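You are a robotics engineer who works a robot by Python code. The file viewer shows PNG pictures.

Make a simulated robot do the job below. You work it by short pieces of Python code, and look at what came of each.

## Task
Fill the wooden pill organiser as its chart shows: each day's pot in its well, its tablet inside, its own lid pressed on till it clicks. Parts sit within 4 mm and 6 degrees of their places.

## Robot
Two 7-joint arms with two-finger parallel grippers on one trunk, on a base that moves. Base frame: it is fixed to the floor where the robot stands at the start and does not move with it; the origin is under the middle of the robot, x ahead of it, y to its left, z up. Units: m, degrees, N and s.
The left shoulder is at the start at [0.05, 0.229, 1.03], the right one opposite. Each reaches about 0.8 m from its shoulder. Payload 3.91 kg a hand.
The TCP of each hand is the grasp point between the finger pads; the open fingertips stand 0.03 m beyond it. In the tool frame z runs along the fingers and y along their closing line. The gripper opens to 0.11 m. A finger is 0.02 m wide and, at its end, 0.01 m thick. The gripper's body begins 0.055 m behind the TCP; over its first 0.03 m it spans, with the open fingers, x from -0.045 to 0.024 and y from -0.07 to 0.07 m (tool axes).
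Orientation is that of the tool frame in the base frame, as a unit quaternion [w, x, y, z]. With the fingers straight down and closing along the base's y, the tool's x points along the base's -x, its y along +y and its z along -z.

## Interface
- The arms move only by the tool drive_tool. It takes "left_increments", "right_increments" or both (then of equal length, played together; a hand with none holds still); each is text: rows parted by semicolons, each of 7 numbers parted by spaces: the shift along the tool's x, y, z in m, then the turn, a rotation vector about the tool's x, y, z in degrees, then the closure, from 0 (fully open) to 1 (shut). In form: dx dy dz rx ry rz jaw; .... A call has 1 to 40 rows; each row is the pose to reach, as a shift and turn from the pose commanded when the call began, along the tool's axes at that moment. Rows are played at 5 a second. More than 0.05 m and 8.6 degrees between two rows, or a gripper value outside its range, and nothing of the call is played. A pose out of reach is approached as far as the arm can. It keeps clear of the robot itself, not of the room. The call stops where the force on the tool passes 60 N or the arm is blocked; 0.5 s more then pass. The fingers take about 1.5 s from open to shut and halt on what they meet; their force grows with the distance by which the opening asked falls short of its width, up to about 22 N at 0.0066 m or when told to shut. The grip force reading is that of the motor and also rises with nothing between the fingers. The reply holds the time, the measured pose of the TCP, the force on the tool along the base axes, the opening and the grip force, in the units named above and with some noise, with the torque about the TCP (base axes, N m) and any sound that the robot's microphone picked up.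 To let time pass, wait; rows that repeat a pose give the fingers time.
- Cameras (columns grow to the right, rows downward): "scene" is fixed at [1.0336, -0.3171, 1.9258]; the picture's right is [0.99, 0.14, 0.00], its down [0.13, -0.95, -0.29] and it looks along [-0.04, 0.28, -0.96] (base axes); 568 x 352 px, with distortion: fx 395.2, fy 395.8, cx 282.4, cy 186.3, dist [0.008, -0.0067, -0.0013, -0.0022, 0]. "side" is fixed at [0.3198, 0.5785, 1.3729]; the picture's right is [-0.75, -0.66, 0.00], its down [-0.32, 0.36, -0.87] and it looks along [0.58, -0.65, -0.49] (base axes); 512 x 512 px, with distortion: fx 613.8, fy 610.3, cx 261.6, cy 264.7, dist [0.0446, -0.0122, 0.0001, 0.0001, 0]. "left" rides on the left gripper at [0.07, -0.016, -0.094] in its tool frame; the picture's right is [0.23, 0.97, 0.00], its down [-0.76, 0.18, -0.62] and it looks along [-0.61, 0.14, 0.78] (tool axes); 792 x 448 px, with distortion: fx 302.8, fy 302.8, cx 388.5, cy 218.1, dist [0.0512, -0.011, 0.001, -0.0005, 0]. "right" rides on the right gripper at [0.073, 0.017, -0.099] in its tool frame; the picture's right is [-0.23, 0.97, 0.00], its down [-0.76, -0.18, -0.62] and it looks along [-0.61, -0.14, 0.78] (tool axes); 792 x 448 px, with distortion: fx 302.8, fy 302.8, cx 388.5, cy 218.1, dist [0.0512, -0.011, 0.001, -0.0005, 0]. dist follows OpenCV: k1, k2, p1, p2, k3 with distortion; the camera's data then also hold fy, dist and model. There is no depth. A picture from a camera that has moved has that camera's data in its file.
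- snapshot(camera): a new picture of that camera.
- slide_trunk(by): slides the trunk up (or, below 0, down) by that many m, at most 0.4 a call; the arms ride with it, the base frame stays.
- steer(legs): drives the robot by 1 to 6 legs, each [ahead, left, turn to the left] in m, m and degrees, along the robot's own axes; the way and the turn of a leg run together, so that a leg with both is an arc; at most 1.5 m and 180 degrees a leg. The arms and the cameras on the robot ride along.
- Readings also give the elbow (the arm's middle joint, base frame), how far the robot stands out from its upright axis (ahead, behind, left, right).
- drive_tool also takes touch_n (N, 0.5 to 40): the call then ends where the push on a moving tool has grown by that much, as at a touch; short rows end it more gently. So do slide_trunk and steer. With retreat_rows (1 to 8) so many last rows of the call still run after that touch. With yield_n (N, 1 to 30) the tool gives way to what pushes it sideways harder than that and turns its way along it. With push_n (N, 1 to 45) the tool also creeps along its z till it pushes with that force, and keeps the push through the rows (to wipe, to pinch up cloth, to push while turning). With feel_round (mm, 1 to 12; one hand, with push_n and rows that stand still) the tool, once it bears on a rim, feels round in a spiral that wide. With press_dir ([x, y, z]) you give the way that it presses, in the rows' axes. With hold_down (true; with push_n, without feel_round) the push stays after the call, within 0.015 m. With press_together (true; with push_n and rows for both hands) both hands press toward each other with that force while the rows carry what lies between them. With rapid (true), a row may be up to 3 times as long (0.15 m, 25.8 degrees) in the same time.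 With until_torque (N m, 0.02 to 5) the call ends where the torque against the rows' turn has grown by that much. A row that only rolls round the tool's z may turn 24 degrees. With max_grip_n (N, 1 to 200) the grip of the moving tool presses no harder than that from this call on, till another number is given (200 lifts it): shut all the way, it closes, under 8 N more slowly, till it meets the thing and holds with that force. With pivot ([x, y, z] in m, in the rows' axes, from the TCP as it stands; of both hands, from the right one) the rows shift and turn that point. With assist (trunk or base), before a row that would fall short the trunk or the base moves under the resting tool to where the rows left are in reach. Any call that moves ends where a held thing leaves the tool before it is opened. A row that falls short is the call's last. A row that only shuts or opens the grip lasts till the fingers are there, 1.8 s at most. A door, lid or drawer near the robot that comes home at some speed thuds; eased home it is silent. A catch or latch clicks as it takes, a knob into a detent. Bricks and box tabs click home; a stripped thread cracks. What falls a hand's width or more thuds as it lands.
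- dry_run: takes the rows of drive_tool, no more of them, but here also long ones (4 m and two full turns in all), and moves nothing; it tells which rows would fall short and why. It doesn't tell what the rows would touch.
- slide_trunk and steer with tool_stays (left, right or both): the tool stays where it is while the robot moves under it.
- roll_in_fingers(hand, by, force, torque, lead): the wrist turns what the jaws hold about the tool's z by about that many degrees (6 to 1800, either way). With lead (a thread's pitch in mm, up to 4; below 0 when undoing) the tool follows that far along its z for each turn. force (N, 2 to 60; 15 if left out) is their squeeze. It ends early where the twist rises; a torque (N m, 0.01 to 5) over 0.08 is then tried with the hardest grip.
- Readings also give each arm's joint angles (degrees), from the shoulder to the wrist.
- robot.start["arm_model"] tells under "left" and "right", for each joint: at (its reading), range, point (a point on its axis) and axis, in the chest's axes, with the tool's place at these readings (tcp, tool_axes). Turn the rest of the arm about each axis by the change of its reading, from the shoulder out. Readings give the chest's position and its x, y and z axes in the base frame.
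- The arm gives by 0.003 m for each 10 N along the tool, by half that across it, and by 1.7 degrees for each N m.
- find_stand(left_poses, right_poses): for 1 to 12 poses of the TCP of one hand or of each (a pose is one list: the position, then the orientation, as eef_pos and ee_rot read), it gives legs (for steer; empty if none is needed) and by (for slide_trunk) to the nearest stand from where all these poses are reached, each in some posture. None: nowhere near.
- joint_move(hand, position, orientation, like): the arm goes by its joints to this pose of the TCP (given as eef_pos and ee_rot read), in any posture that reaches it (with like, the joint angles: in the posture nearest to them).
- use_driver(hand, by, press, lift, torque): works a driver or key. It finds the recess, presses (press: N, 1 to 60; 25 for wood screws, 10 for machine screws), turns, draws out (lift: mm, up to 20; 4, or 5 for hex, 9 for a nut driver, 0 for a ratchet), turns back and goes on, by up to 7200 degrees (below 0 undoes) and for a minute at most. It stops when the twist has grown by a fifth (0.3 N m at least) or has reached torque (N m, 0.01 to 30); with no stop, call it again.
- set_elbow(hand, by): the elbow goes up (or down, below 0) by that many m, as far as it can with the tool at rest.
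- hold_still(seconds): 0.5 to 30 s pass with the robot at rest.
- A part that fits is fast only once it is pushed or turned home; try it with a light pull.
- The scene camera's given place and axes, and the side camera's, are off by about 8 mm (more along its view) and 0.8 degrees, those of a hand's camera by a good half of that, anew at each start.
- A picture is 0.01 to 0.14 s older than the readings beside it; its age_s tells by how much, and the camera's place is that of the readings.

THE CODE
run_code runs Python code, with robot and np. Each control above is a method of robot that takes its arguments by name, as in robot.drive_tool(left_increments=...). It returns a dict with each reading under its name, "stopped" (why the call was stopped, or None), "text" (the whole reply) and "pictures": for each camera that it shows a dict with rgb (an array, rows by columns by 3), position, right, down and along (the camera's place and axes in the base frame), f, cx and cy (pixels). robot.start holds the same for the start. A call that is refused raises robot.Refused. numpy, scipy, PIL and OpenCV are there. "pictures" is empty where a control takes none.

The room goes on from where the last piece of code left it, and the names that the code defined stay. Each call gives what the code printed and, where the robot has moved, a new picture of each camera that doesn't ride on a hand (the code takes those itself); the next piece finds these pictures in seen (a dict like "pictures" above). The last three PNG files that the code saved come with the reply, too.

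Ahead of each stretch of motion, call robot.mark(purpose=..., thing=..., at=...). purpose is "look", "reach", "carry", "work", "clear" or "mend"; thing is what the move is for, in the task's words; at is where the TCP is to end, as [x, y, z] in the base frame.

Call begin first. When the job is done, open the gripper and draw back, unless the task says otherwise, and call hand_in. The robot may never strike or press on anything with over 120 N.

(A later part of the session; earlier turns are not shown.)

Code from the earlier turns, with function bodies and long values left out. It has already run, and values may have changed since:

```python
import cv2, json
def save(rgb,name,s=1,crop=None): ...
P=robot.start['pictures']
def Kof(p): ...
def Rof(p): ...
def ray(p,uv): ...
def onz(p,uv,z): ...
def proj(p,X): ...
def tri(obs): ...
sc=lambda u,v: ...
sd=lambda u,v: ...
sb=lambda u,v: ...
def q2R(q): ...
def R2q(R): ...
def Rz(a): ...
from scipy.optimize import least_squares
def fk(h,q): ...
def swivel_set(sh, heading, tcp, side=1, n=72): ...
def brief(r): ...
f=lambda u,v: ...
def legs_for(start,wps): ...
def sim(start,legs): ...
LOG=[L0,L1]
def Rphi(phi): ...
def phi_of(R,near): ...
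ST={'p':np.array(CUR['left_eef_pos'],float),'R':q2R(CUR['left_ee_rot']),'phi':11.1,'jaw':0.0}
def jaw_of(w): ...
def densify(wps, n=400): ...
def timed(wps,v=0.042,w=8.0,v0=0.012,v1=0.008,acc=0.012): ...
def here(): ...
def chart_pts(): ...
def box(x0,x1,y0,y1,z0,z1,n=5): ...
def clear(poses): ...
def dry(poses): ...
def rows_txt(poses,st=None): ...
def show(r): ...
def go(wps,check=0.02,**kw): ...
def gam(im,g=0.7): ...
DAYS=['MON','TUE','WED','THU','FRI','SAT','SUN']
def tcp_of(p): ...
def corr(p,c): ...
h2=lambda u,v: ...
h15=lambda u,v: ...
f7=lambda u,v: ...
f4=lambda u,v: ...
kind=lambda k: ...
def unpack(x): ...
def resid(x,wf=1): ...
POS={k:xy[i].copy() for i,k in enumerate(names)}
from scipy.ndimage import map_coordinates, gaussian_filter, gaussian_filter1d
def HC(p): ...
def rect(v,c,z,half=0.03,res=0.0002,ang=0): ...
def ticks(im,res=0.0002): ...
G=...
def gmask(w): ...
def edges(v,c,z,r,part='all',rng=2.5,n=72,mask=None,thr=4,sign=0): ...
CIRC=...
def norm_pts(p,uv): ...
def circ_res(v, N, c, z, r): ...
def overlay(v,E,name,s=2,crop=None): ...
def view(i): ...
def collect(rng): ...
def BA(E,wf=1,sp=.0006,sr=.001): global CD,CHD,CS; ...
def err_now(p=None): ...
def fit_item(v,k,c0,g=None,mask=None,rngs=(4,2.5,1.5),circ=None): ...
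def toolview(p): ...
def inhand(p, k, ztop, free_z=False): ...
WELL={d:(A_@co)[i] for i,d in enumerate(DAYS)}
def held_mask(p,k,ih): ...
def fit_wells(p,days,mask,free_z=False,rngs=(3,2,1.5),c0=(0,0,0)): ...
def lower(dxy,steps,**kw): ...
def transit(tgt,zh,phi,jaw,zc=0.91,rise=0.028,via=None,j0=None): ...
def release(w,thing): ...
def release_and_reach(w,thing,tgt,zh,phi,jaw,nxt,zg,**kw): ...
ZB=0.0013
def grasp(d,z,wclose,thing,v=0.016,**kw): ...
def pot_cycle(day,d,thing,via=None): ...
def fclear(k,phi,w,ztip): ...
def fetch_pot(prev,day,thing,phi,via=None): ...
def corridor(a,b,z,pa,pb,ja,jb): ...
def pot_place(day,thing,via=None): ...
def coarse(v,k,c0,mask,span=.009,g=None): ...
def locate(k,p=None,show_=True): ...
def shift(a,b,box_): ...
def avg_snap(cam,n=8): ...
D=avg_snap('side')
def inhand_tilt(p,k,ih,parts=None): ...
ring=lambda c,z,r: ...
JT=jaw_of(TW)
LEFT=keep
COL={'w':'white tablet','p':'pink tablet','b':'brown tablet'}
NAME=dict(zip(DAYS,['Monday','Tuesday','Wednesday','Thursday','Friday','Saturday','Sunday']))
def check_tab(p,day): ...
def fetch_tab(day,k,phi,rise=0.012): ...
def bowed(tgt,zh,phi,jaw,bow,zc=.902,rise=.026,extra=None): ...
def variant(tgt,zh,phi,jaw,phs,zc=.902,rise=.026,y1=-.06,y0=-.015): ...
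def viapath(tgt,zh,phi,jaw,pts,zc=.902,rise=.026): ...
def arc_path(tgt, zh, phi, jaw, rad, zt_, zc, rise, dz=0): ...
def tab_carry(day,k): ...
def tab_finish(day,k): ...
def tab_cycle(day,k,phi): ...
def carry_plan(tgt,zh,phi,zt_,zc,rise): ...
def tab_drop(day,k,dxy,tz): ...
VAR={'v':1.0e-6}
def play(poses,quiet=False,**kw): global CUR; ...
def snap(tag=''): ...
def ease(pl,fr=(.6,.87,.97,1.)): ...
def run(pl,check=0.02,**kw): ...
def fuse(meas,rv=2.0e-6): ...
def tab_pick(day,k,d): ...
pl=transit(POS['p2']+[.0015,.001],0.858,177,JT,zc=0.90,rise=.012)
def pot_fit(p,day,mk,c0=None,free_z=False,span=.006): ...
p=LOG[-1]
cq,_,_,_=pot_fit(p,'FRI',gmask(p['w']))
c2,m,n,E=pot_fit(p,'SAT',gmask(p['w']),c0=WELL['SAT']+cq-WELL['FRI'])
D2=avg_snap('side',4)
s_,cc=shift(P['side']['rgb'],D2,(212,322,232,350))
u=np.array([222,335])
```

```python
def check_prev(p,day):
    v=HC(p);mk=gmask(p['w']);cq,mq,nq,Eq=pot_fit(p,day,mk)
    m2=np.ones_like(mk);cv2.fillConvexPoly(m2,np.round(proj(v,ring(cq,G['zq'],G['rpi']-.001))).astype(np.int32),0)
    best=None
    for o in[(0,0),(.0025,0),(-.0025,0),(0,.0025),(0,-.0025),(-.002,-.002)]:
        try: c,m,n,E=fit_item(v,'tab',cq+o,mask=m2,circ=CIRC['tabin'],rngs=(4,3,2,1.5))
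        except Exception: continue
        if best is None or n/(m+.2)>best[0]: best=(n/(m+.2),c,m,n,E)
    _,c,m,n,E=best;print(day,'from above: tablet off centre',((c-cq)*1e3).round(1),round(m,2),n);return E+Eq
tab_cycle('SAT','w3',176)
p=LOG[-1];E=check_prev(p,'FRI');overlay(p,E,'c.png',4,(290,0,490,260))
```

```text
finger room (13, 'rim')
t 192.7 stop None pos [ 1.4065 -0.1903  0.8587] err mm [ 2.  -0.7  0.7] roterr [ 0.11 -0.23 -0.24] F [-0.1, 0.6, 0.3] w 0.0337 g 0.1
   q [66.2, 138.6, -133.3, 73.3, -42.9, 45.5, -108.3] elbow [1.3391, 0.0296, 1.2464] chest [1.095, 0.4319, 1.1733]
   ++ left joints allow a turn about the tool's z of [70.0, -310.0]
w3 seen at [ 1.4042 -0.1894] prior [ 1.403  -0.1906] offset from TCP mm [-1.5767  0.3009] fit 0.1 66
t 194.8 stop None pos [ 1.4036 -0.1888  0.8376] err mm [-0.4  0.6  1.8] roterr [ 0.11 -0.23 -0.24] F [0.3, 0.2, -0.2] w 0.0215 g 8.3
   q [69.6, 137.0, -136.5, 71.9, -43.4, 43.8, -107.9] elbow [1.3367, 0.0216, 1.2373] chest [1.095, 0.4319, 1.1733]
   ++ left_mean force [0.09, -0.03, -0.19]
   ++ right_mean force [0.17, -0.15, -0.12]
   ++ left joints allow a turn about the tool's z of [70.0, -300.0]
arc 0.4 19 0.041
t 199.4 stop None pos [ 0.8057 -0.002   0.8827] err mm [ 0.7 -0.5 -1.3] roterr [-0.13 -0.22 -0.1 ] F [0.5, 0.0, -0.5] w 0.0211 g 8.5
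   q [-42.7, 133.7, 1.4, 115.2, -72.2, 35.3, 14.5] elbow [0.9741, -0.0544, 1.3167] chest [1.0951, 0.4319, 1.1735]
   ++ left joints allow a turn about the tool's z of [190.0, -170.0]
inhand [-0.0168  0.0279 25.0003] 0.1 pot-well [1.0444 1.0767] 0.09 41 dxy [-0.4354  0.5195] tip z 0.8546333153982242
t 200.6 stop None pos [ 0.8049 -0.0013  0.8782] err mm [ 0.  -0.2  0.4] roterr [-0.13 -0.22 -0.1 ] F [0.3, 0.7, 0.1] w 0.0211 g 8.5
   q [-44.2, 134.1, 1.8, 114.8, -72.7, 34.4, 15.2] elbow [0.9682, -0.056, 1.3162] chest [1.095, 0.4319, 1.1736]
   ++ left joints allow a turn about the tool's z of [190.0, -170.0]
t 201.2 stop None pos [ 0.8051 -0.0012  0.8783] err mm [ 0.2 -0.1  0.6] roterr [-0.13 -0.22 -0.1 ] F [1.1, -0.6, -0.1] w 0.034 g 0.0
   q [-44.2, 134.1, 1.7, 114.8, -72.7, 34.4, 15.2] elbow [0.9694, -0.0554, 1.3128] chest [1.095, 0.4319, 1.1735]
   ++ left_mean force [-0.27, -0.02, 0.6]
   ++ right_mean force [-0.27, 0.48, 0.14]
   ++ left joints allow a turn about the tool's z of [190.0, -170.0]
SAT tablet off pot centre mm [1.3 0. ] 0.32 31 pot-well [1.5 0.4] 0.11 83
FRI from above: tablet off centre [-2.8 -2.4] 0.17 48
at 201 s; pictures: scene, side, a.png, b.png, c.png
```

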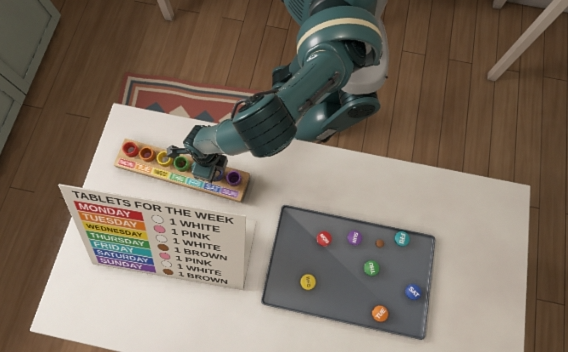

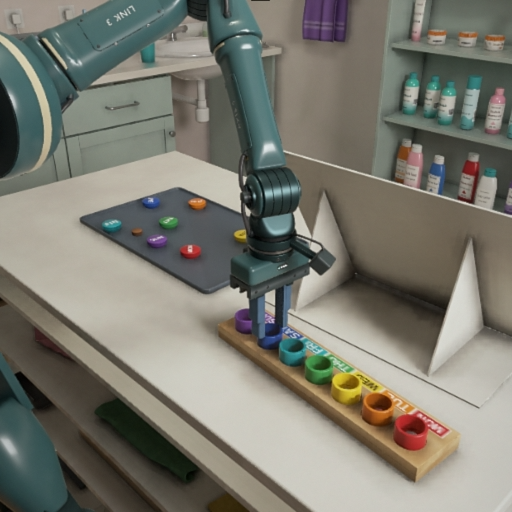

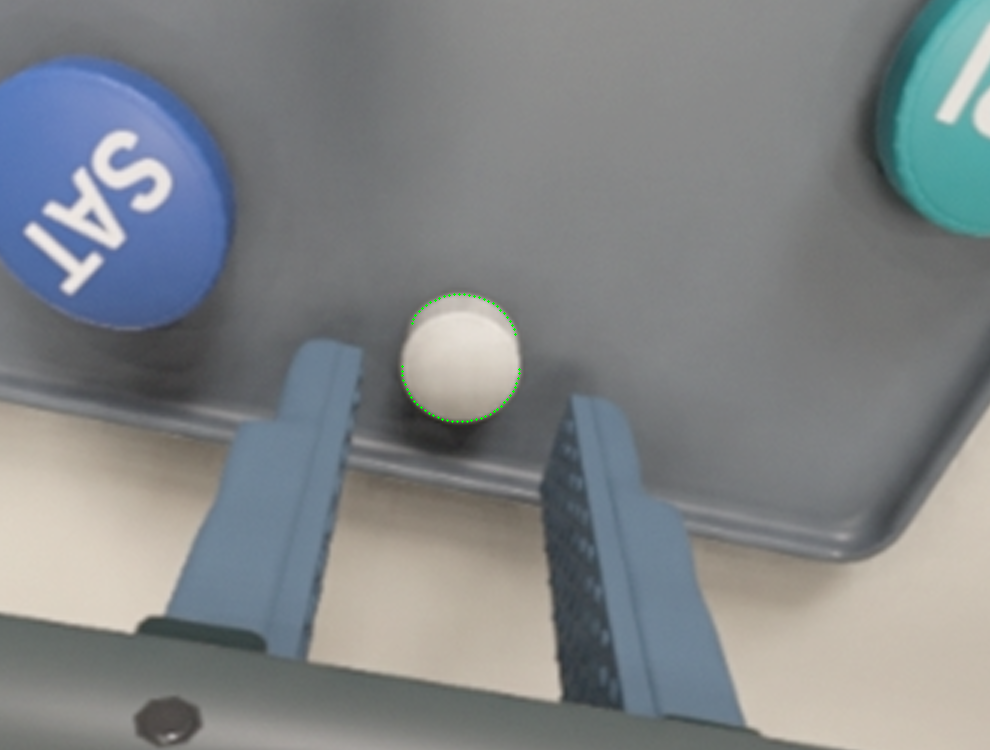

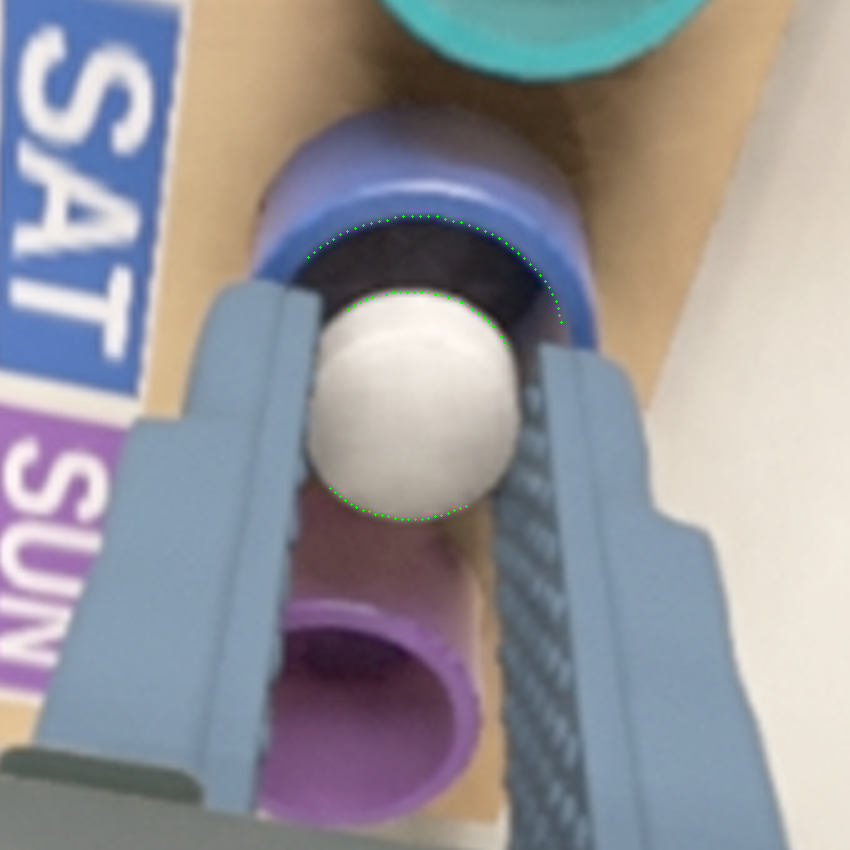

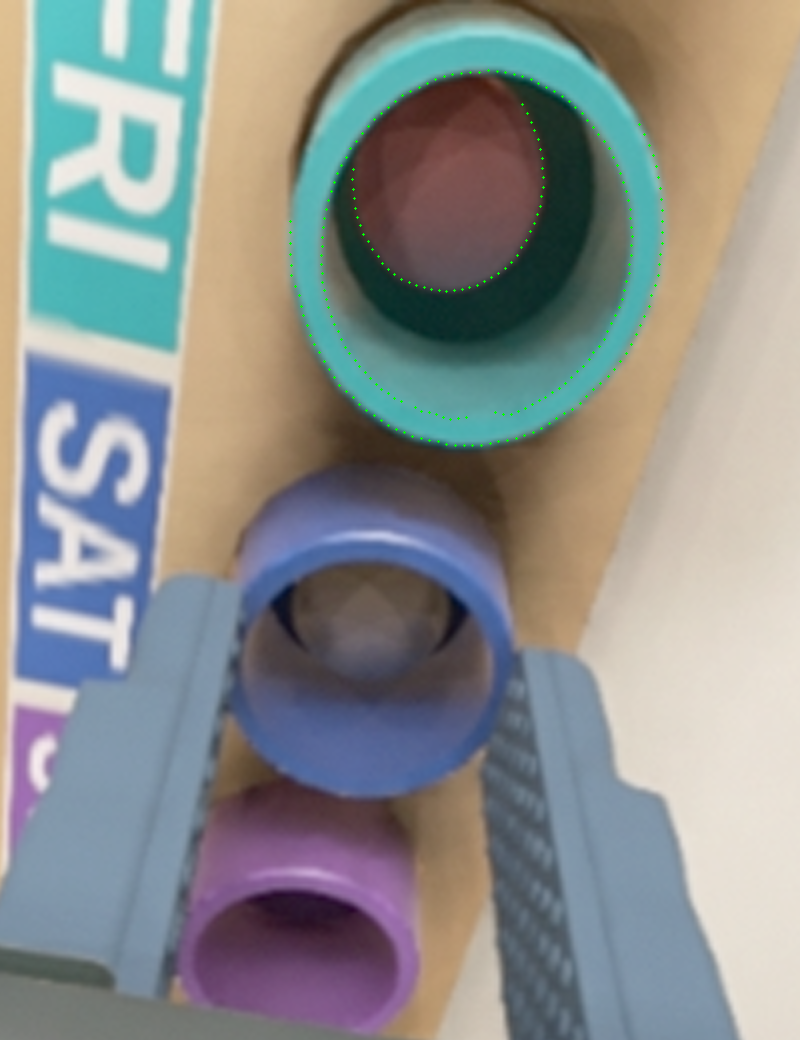

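```python
d=fetch_tab('SUN','b1',172);tab_pick('SUN','b1',d)
def carry_plan(tgt,zh,phi,zt_,zc,rise):
    j=ST['jaw']
    for rad in(0,.38,.42,.46):
        pl=arc_path(tgt,zh,phi,j,rad,zt_,zc,rise);t=dry(pl);print(rad,round(clear(pl),3),t[:80])
        if clear(pl)>.025 and 'every' in t: return pl
    raise RuntimeError('no path')
tab_finish('SUN','b1')
p=LOG[-1];E=check_prev(p,'SAT');overlay(p,E,'c.png',4,(290,0,490,260))
```

```text
finger room (18, 'rim')
t 205.0 stop None pos [ 1.2874 -0.1331  0.8594] err mm [ 0.7 -0.6  1.4] roterr [ 0.09 -0.35 -0.15] F [-0.5, 0.1, 0.0] w 0.034 g 0.2
   q [49.6, 138.9, -124.3, 105.1, -56.1, 28.3, -84.1] elbow [1.3044, 0.0181, 1.306] chest [1.0942, 0.4316, 1.1733]
   ++ left joints allow a turn about the tool's z of [100.0, -350.0]
b1 seen at [ 1.2873 -0.1319] prior [ 1.2852 -0.1335] offset from TCP mm [0.4888 0.9933] fit 0.4 65
t 207.3 stop None pos [ 1.2855 -0.1308  0.8366] err mm [-1.6  1.1  0.8] roterr [ 0.09 -0.35 -0.15] F [0.0, -0.2, 0.3] w 0.021 g 10.7
   q [51.6, 135.6, -127.9, 103.6, -56.7, 25.2, -83.2] elbow [1.3018, 0.0089, 1.2928] chest [1.0941, 0.4317, 1.1733]
   ++ left_mean force [0.11, 0.05, 0.09]
   ++ right_mean force [0.18, 0.24, 0.07]
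   ++ left joints allow a turn about the tool's z of [100.0, -350.0]
0 0.051 every row is in reach
t 211.1 stop None pos [ 0.8553 -0.0083  0.8837] err mm [-0.9  0.8 -0.3] roterr [-0.12 -0.11  0.24] F [0.6, -0.1, 0.4] w 0.021 g 10.4
   q [-34.2, 132.2, -10.8, 123.1, -78.7, 30.5, 17.1] elbow [1.006, -0.0564, 1.3316] chest [1.0941, 0.4317, 1.1729]
   ++ left joints allow a turn about the tool's z of [190.0, -170.0]
inhand [-1.2924  0.1524 24.9998] 0.13 pot-well [2.248  0.7725] 0.03 35 dxy [ 0.3458 -0.1319] tip z 0.8544569929526706
t 212.1 stop None pos [ 0.8568 -0.0095  0.8793] err mm [ 0.5 -0.4  1.4] roterr [-0.12 -0.11  0.24] F [0.6, 0.5, 0.2] w 0.021 g 10.6
   q [-35.7, 132.2, -10.5, 122.7, -79.6, 29.8, 18.0] elbow [1.0015, -0.0559, 1.3274] chest [1.0941, 0.4317, 1.173]
   ++ left joints allow a turn about the tool's z of [190.0, -170.0]
t 213.0 stop None pos [ 0.8568 -0.0095  0.8793] err mm [ 0.5 -0.4  1.4] roterr [-0.12 -0.11  0.24] F [-0.2, 0.3, 0.6] w 0.0341 g 0.1
   q [-35.6, 132.2, -10.5, 122.8, -79.6, 29.8, 17.9] elbow [1.0015, -0.0559, 1.3274] chest [1.0941, 0.4317, 1.173]
   ++ left_mean force [0.02, 0.13, 0.21]
   ++ right_mean force [0.01, -0.23, 0.21]
   ++ left joints allow a turn about the tool's z of [190.0, -170.0]
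SUN tablet off pot centre mm [0.6 0. ] 0.25 23 pot-well [3.  0.4] 0.1 109
SAT from above: tablet off centre [-1.  -0.4] 0.19 48
at 213 s; pictures: scene, side, a.png, b.png, c.png
```

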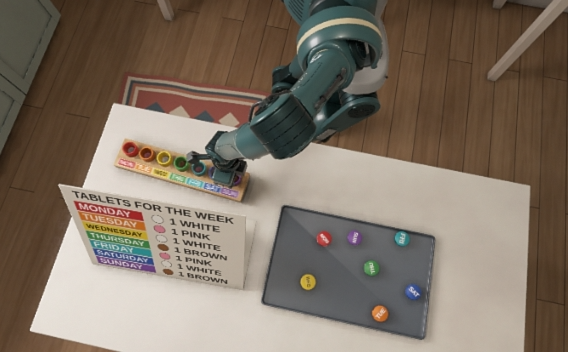

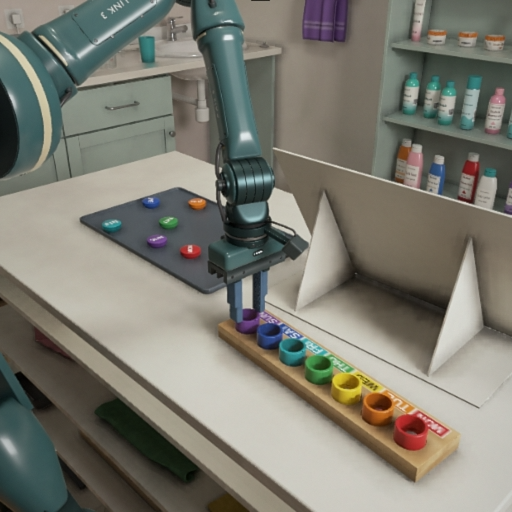

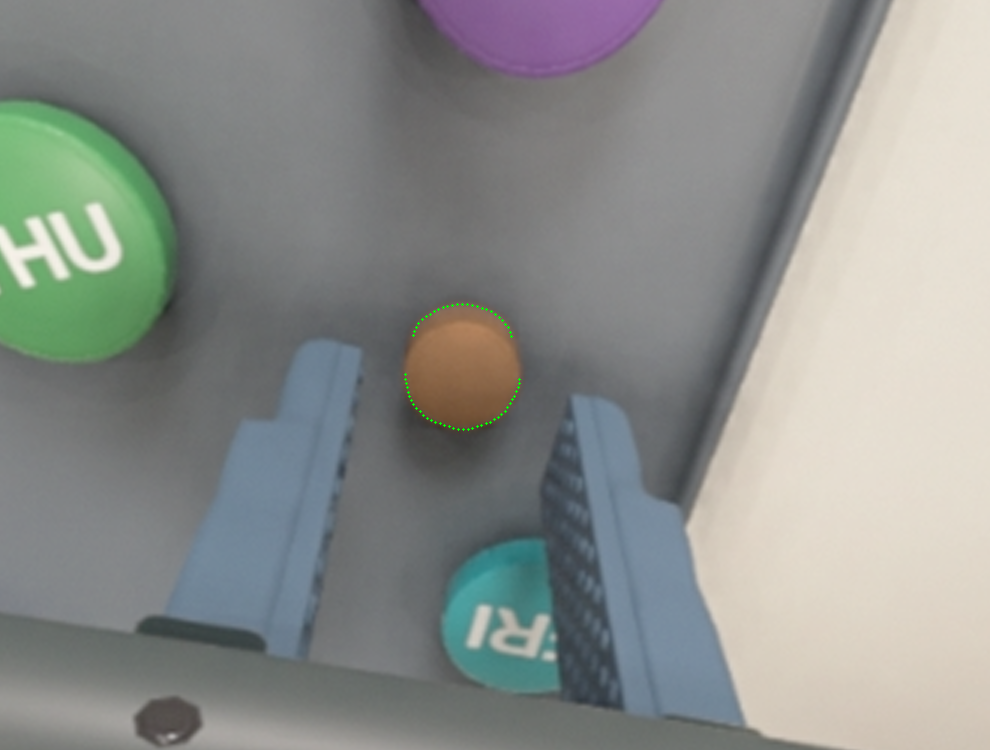

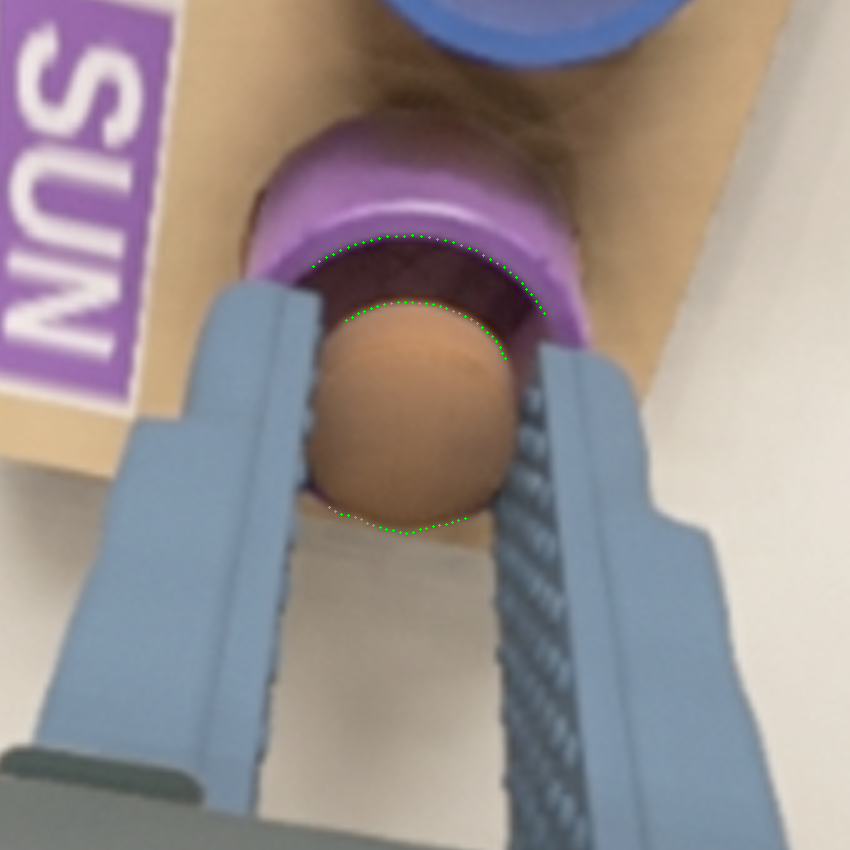

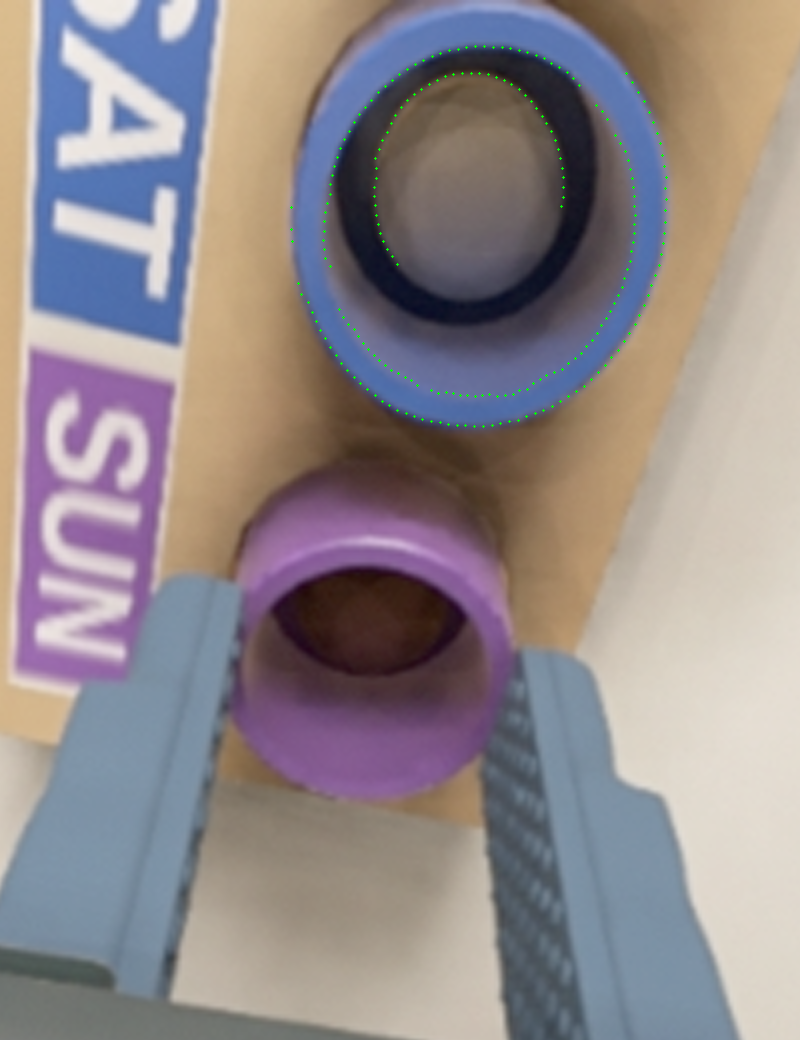

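```python
TH0=dict(MON=-42,TUE=50,WED=-83,THU=95,FRI=-97,SAT=-40,SUN=-96)
def text_angle(v,c,z,th0,dark=False):
    im=rect(v,c,z,half=.02,res=.0001,ang=th0).astype(float);n=im.shape[0];yy,xx=np.mgrid[:n,:n]-n/2
    f=im.min(2) if not dark else -im[...,0];ins=(np.hypot(xx,yy)<175)&(np.abs(yy)<100)
    lo,hi=np.percentile(f[ins],30),np.percentile(f[ins],96);m=(f>(lo+hi)/2)&ins
    best=[]
    for a_ in np.arange(-20,20.01,.25):
        q=xx[m]*np.sin(np.radians(a_))+yy[m]*np.cos(np.radians(a_));best.append((np.percentile(q,99.5)-np.percentile(q,.5),a_))
    return th0+min(best)[1]
ims=[];TH={}
for day in DAYS:
    k='lid'+day;cand=[]
    for p in LOG[5:]:
        if not p['tag'].startswith('h'): continue
        v=HC(p);X=ring(POS[k],G['zl'],.021)
        if ((X-v['position'])@v['along']).min()<.04 or np.linalg.norm(POS[k]-v['position'][:2])>.2: continue
        uv=proj(v,X);mk=gmask(p['w'])
        if uv.min()<2 or uv[:,0].max()>789 or uv[:,1].max()>445 or mk[uv[:,1].astype(int),uv[:,0].astype(int)].mean()>.15: continue
        c,m,n,E=fit_item(v,k,coarse(v,k,POS[k],mk,.005),mask=mk,rngs=(2,1.5))
        cand.append((np.linalg.norm(POS[k]-v['position'][:2]),p,c,text_angle(v,c,G['zl'],TH0[day],day=='WED'),m))
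    cand.sort(key=lambda a:a[0]);print(day,[(q[1]['tag'],((q[2]-POS[k])*1e3).round(1).tolist(),q[3],round(q[4],2)) for q in cand[:5]])
    TH[day]=float(np.median([q[3] for q in cand[:3]]));POS[k]=np.median([q[2] for q in cand[:3]],0)
    ims.append(ticks(gam(rect(HC(cand[0][1]),cand[0][2],G['zl'],ang=TH[day]))))
ims.append(ticks(gam(rect(view(4),WELL['TUE']+[-.004,-.033],G['zw'],ang=-8.5))))
save(np.vstack([np.hstack(ims[:4]),np.hstack(ims[4:])]),'a.png',1.2);print(TH)
D=avg_snap('side',10);save(gam(D),'b.png',9,(95,190,265,268))
```

```text
MON [('hMON', [-2.0, -0.3], np.float64(-43.25), np.float64(0.2)), ('hpotTHU', [-0.0, 0.9], np.float64(-43.0), np.float64(0.11))]
TUE [('hw2', [1.6, 1.7], np.float64(54.0), np.float64(0.29)), ('hb2', [0.2, 1.9], np.float64(54.0), np.float64(0.18)), ('hpotWED', [-0.3, 1.8], np.float64(53.75), np.float64(0.25))]
WED []
numpy/_core/fromnumeric.py:3860: RuntimeWarning: Mean of empty slice.
  return _methods._mean(a, axis=axis, dtype=dtype,
numpy/_core/_methods.py:144: RuntimeWarning: invalid value encountered in scalar divide
  ret = ret.dtype.type(ret / rcount)
Traceback (most recent call last):
  File "code59", line 24, in <module>
    ims.append(ticks(gam(rect(HC(cand[0][1]),cand[0][2],G['zl'],ang=TH[day]))))
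                                 ~~~~^^^
IndexError: list index out of range
at 213 s; pictures: none, as the robot has not moved
```

```python
POS['lidWED']=np.array([1.0990,-0.2625]);POS['lidMON']=np.array([1.1306,-0.1412])
ims=[];TH={}
for day in DAYS:
    k='lid'+day;cand=[]
    for p in LOG[5:]:
        if not p['tag'].startswith('h'): continue
        v=HC(p);X=ring(POS[k],G['zl'],.018)
        if ((X-v['position'])@v['along']).min()<.04 or np.linalg.norm(POS[k]-v['position'][:2])>.24: continue
        uv=proj(v,X);mk=gmask(p['w'])
        if uv.min()<0 or uv[:,0].max()>791 or uv[:,1].max()>445 or mk[uv[:,1].astype(int),uv[:,0].astype(int)].mean()>.35: continue
        c,m,n,E=fit_item(v,k,coarse(v,k,POS[k],mk,.005),mask=mk,rngs=(2,1.5))
        cand.append((np.linalg.norm(POS[k]-v['position'][:2]),p,c,float(text_angle(v,c,G['zl'],TH0[day],day=='WED')),float(m)))
    cand.sort(key=lambda a:a[0]);print(day,[(q[1]['tag'],((q[2]-POS[k])*1e3).round(1).tolist(),q[3],round(q[4],2)) for q in cand[:5]])
    TH[day]=float(np.median([q[3] for q in cand[:3]]));POS[k]=np.median([q[2] for q in cand[:3]],0)
    ims.append(ticks(gam(rect(HC(cand[0][1]),cand[0][2],G['zl'],ang=TH[day]))))
ims.append(ticks(gam(rect(view(4),WELL['TUE']+[-.004,-.033],G['zw'],ang=-8.5))))
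save(np.vstack([np.hstack(ims[:4]),np.hstack(ims[4:])]),'a.png',1.2);print(TH)
D=avg_snap('side',10);save(gam(D),'b.png',9,(95,190,265,268))
```

```text
MON [('hMON', [-1.0, -0.8], -43.25, 0.2), ('hpotWED', [1.3, -0.6], -43.25, 0.11), ('hpotTHU', [1.0, 0.3], -43.0, 0.11), ('hb2', [1.2, -0.9], -43.0, 0.14)]
TUE [('hw2', [1.4, -0.1], 54.0, 0.3), ('hb2', [0.0, 0.1], 54.0, 0.19), ('hpotFRI', [-0.2, -1.8], 53.75, 0.11), ('hpotFRI', [-0.2, -1.8], 53.75, 0.11), ('hpotWED', [-0.5, 0.0], 53.75, 0.24)]
WED [('hpotSAT', [1.2, -0.9], -77.75, 0.08), ('hMON', [-0.2, -0.9], -78.0, 0.09)]
THU [('hb1', [2.6, 1.9], 108.0, 0.18), ('hpotFRI', [1.5, -0.8], 107.0, 0.09), ('hpotFRI', [1.5, -0.8], 107.0, 0.08)]
FRI [('hw3', [2.1, 0.9], -98.0, 0.19), ('hpotTUE', [3.9, 5.5], -98.5, 0.2), ('hw2', [1.0, -0.6], -98.0, 0.2)]
SAT [('hw3', [2.2, 1.9], -41.0, 0.2), ('hp2', [0.8, 1.3], -41.25, 0.1), ('hw2', [0.9, 0.7], -40.0, 0.1), ('hp1', [3.7, -4.9], -40.75, 0.23)]
SUN [('hw1', [2.6, 1.6], -98.0, 0.18), ('hMON', [0.3, -0.0], -98.5, 0.18), ('hpotTHU', [1.7, 1.2], -97.75, 0.13), ('hpotFRI', [1.6, -0.7], -98.0, 0.18), ('hpotFRI', [1.6, -0.7], -98.0, 0.19)]
{'MON': -43.25, 'TUE': 54.0, 'WED': -77.875, 'THU': 107.0, 'FRI': -98.0, 'SAT': -41.0, 'SUN': -98.0}
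at 213 s; pictures: a.png, b.png
```

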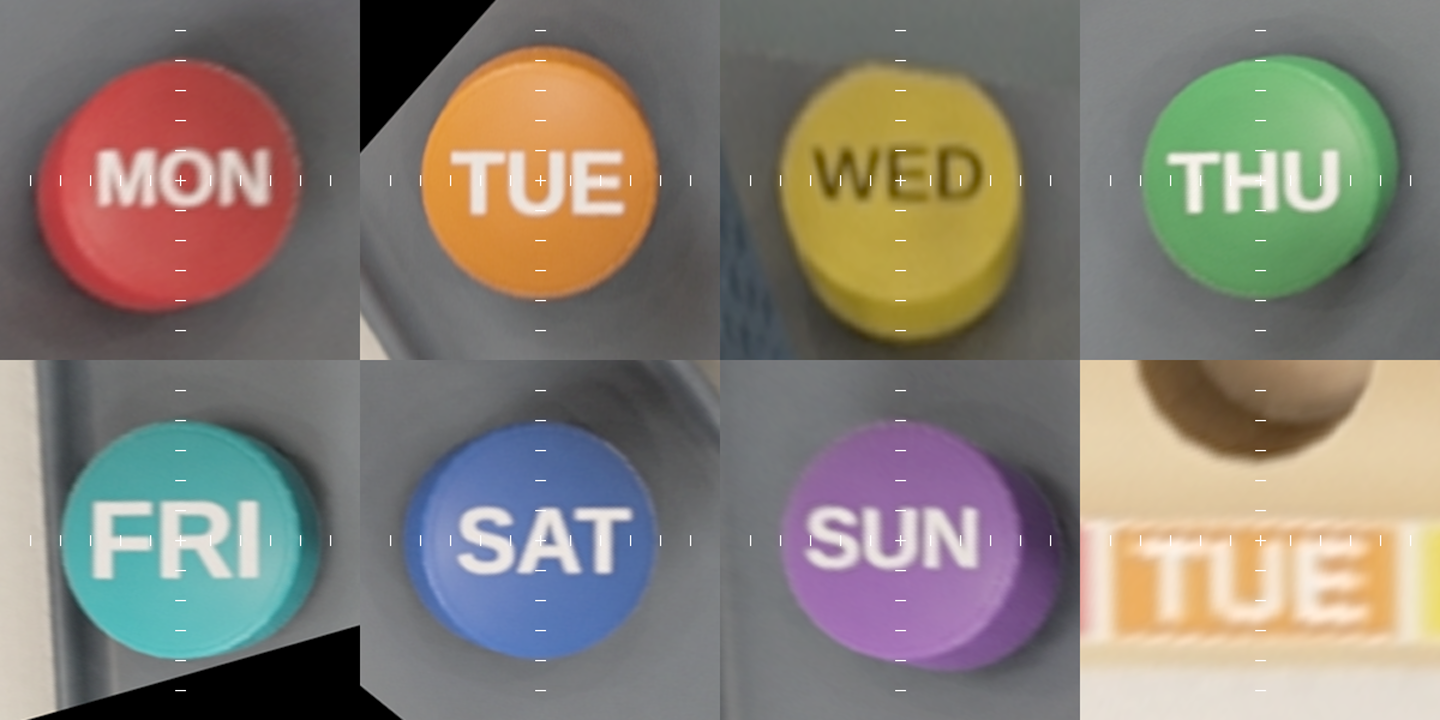

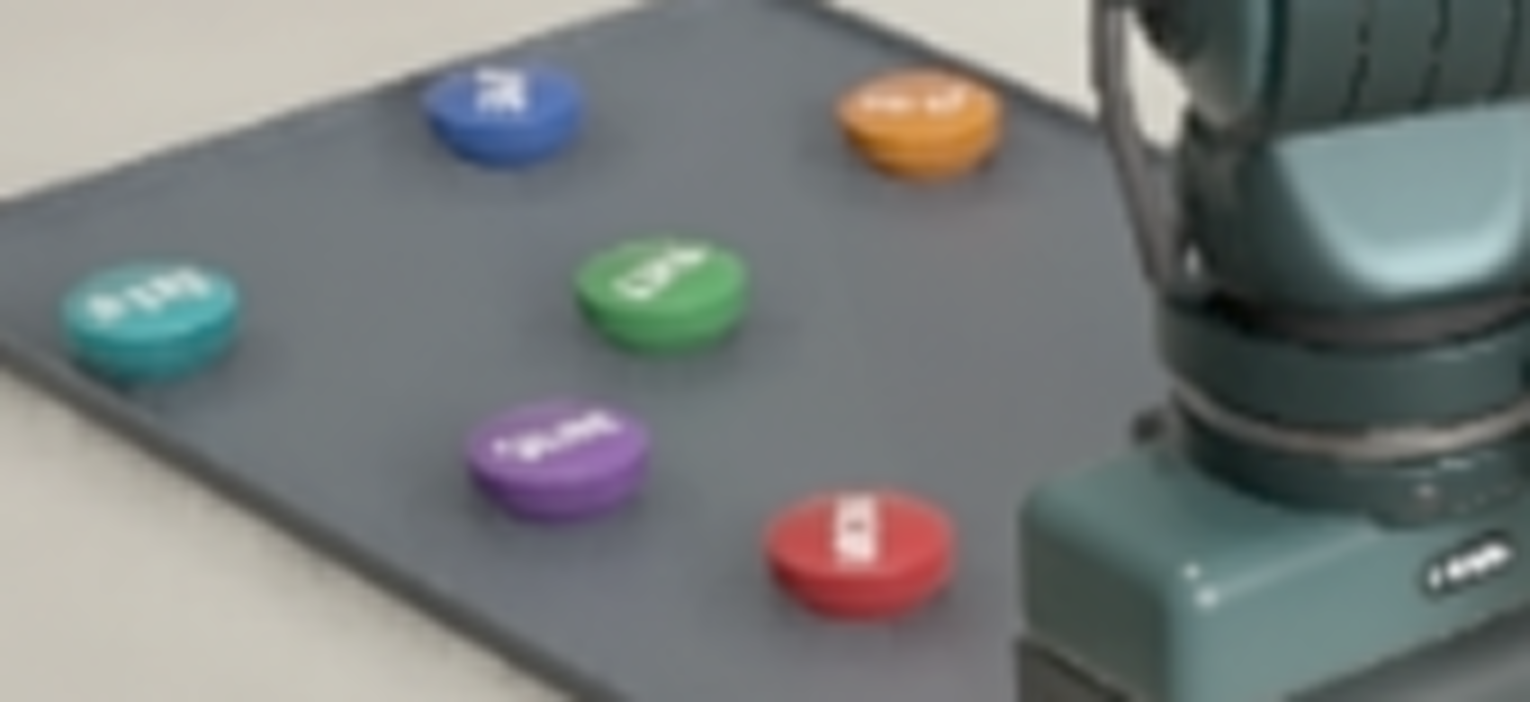

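```python
for p in LOG[5:]:
    if not p['tag'].startswith('h'): continue
    v=HC(p);mk=gmask(p['w'])
    for day in DAYS:
        k='lid'+day;X=ring(POS[k],G['zl'],.021);dist=np.linalg.norm(POS[k]-v['position'][:2])
        if dist>.22 or ((X-v['position'])@v['along']).min()<.04: continue
        uv=proj(v,X)
        if uv.min()<2 or uv[:,0].max()>789 or uv[:,1].max()>445 or mk[uv[:,1].astype(int),uv[:,0].astype(int)].mean()>.15: continue
        c=coarse(v,k,POS[k],mk,.004);x=np.r_[c,G['zf'],G['rl']]
        for rng in(3,2,1.5):
            Ea=edges(v,x[:2],G['zl'],x[3],'far',rng,mask=mk);Eb=edges(v,x[:2],x[2],x[3],'near',rng,mask=mk)
            if min(len(Ea),len(Eb))<8: break
            Na,Nb=norm_pts(v,Ea),norm_pts(v,Eb)
            s=least_squares(lambda x:np.r_[circ_res(v,Na,x[:2],G['zl'],x[3]),circ_res(v,Nb,x[:2],x[2],x[3])],x,x_scale=1e-3,loss='soft_l1',f_scale=.3);x=s.x
        else: print(p['tag'],day,'tan',round(dist/(v['position'][2]-.815),2),'flange mm',round((G['zl']-x[2])*1e3,1),'r',round(x[3]*1e3,2),round(np.median(np.abs(s.fun)),2),len(Ea),len(Eb))
p=[q for q in LOG[5:] if q['tag']=='hb2'][0];save(gam(p['rgb']),'a.png',2)
```

```text
hMON MON tan 0.65 flange mm 9.4 r 19.77 0.09 38 30
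hMON SUN tan 1.05 flange mm 8.9 r 19.74 0.1 37 31
hpotWED TUE tan 1.04 flange mm 8.3 r 19.63 0.09 37 30
hpotTHU MON tan 0.9 flange mm 8.3 r 19.81 0.12 38 31
hpotTHU SUN tan 1.18 flange mm 8.3 r 19.7 0.11 37 27
hw1 SUN tan 1.1 flange mm 8.0 r 19.92 0.1 38 31
hw2 TUE tan 0.44 flange mm 8.3 r 19.65 0.09 41 22
hw2 FRI tan 1.16 flange mm 7.7 r 19.81 0.15 35 32
hb2 MON tan 1.31 flange mm 8.7 r 19.62 0.11 38 32
hb2 TUE tan 0.49 flange mm 8.7 r 19.67 0.09 40 25
hw3 FRI tan 0.59 flange mm 8.2 r 19.81 0.11 40 27
hw3 SAT tan 0.49 flange mm 8.0 r 19.7 0.17 40 25
hb1 THU tan 0.59 flange mm 8.5 r 19.67 0.1 40 24
at 213 s; pictures: a.png
```

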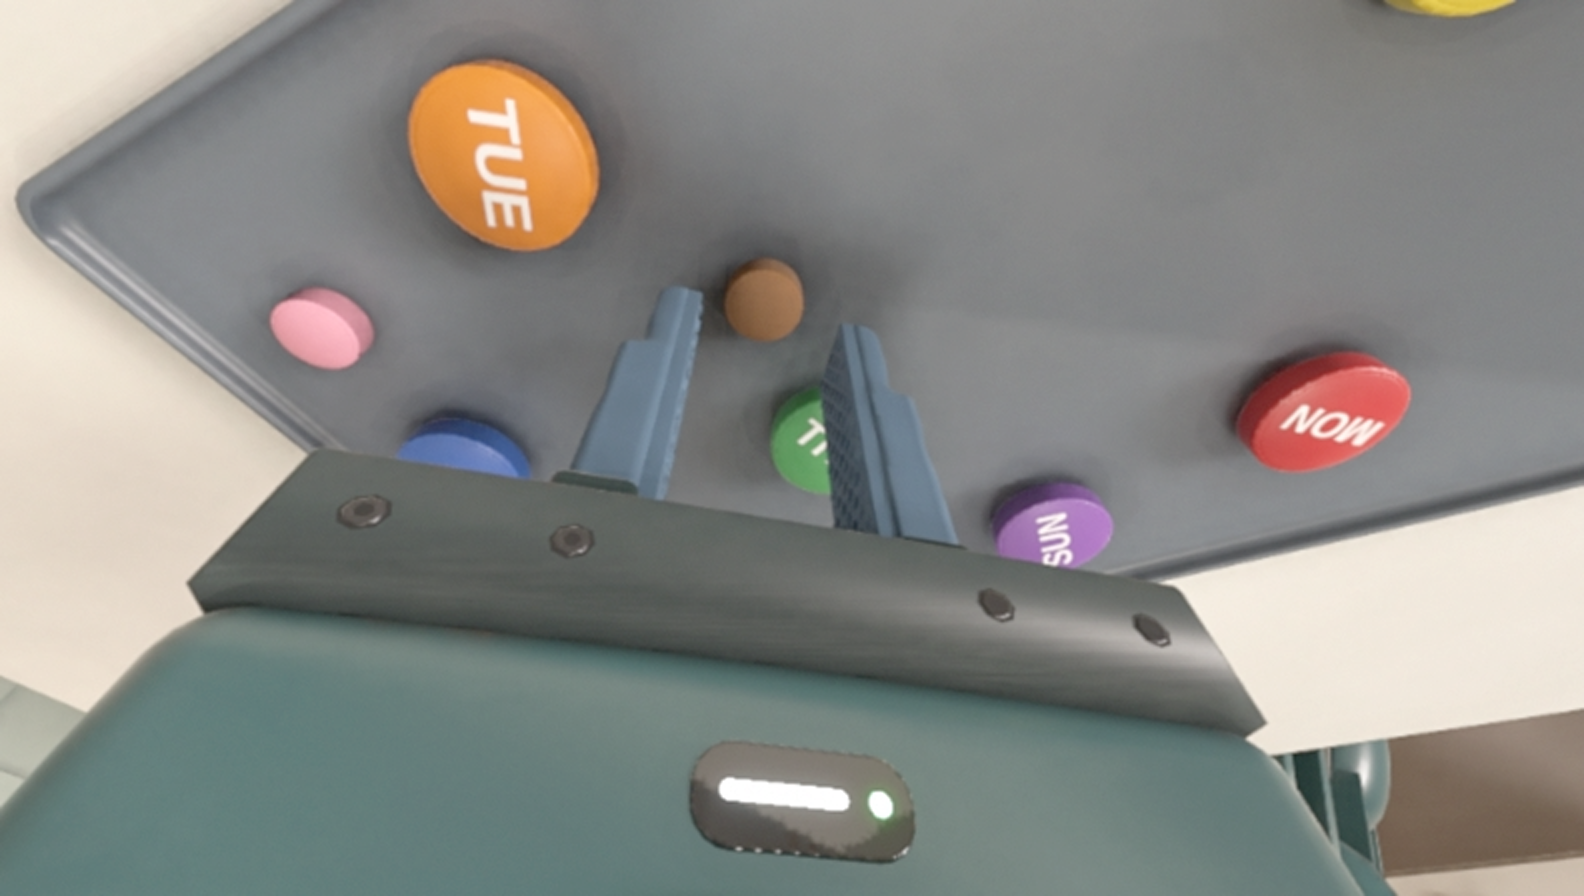

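```python
G['rl']=.0197;G['zf']=G['zl']-.0083
LW=.054;JL=jaw_of(LW)
PLACE=dict(MON=171.5,TUE=171.5,WED=180,THU=160,FRI=205,SAT=175,SUN=195)
PICK={d:PLACE[d]-(-8.5-TH[d]) for d in DAYS};print(PICK)
def fetch_lid(day,rise=.016,via=None):
    k='lid'+day;phi=PICK[day];fc=fclear(k,phi,LW,.811);print('finger room',fc)
    robot.mark(purpose='reach',thing=f'{NAME[day]} lid',at=[*map(float,POS[k]),0.8415])
    pl=transit(POS[k],0.860,phi,JL,zc=0.905,rise=rise,via=via)
    r=run(pl);assert r['stopped'] is None
    d,m,n=locate(k);assert m<.5 and n>40 and np.abs(d).max()<.006
    return d*.85
print({d:fclear('lid'+d,PICK[d],LW,.811) for d in DAYS})
d=fetch_lid('MON')
```

```text
{'MON': 136.75, 'TUE': 234.0, 'WED': 110.625, 'THU': 275.5, 'FRI': 115.5, 'SAT': 142.5, 'SUN': 105.5}
{'MON': (30, 'rim'), 'TUE': (10, 'rim'), 'WED': (52, 'rim'), 'THU': (53, 'lidSUN'), 'FRI': (-6, 'rim'), 'SAT': (10, 'rim'), 'SUN': (23, 'rim')}
finger room (30, 'rim')
t 216.1 stop None pos [ 1.1305 -0.1414  0.8609] err mm [-1.1  0.4  0.9] roterr [-0.21  0.08  0.43] F [0.6, 0.1, 1.0] w 0.0541 g 0.0
   q [25.7, 126.7, -95.9, 115.2, -66.0, 22.9, -83.7] elbow [1.2145, -0.0471, 1.3243] chest [1.0941, 0.4317, 1.1733]
   ++ left joints allow a turn about the tool's z of [90.0, -360.0]
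lidMON seen at [ 1.1308 -0.1412] prior [ 1.1316 -0.1418] offset from TCP mm [-0.123   0.2249] fit 0.2 67
at 216 s; pictures: scene, side, a.png
```

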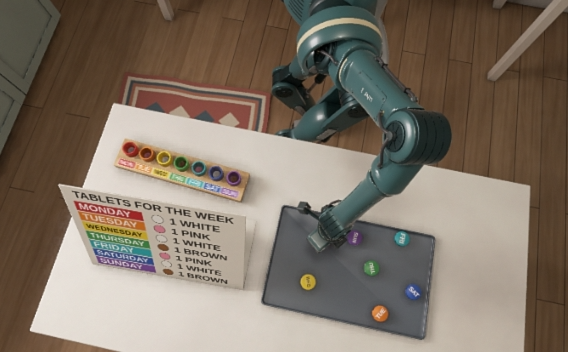

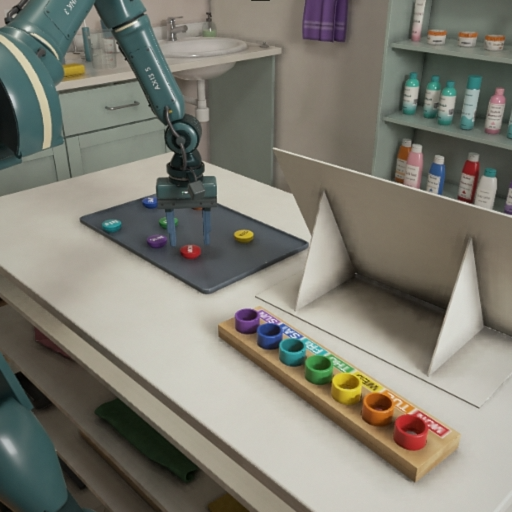

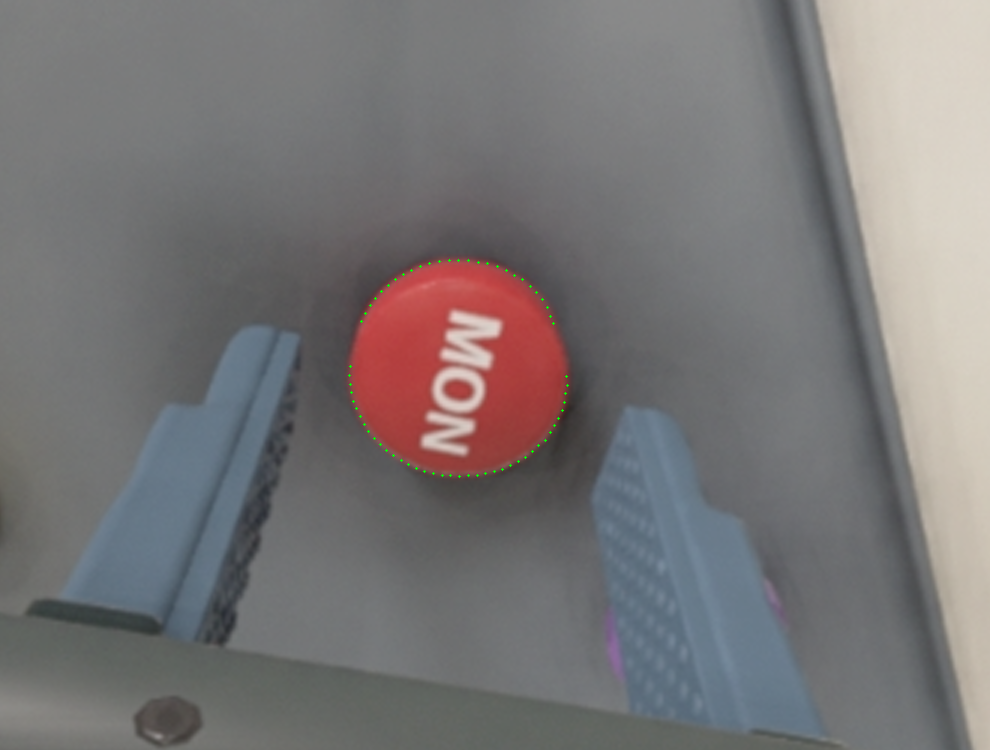

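```python
r=robot.set_elbow(hand='left',by=-0.14);CUR=r;show(r)
d,m,n=locate('lidMON');assert m<.5 and np.abs(d).max()<.005
def lid_pick(day,d):
    r=grasp(d,0.8398,0.028,f'{NAME[day]} lid',v=.012,max_grip_n=200);assert r['stopped'] is None and 0.036<r['left_grip_width']<0.042
    LEFT.discard('lid'+day)
    p=snap('g'+day);t,R=tcp_of(p);ih,m,E=inhand(p,'lid',t[2]-G['zl'],True);print('in hand',ih*1e3,round(m,2),'by height',(t[2]-G['zl'])*1e3)
    overlay(p,E,'a.png',5,(300,90,470,260));return ih,t[2]-G['zl']
ih0,zh0=lid_pick('MON',d*.85)
```

```text
t 218.2 stop None pos [ 1.1304 -0.1414  0.8611] err mm [-0.9  0.2  1.1] roterr [-0.15 -0.06  0.43] F [0.3, 0.2, 0.7] w 0.0541 g 0.0
   q [84.3, 137.8, -113.3, 115.2, -98.3, 63.7, -75.6] elbow [1.3437, 0.0224, 1.1855] chest [1.0941, 0.4309, 1.1742]
lidMON seen at [ 1.131  -0.1411] prior [ 1.1316 -0.1418] offset from TCP mm [0.1507 0.302 ] fit 0.2 67
t 219.9 stop None pos [ 1.1312 -0.1406  0.8424] err mm [-0.2  0.7  2.6] roterr [-0.21  0.08 -0.18] F [-0.4, -0.2, 0.5] w 0.0388 g 22.3
   q [85.1, 136.2, -117.3, 113.5, -99.9, 60.4, -75.4] elbow [1.3434, 0.013, 1.1826] chest [1.0942, 0.4309, 1.1742]
   ++ left_mean force [-0.16, -0.16, 0.1]
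   ++ right_mean force [0.06, -0.28, -0.27]
   ++ left joints allow a turn about the tool's z of [90.0, -250.0]
in hand [ 1.0141 -0.1586 22.9967] 0.08 by height 24.309968038425446
at 220 s; pictures: scene, side, a.png
```

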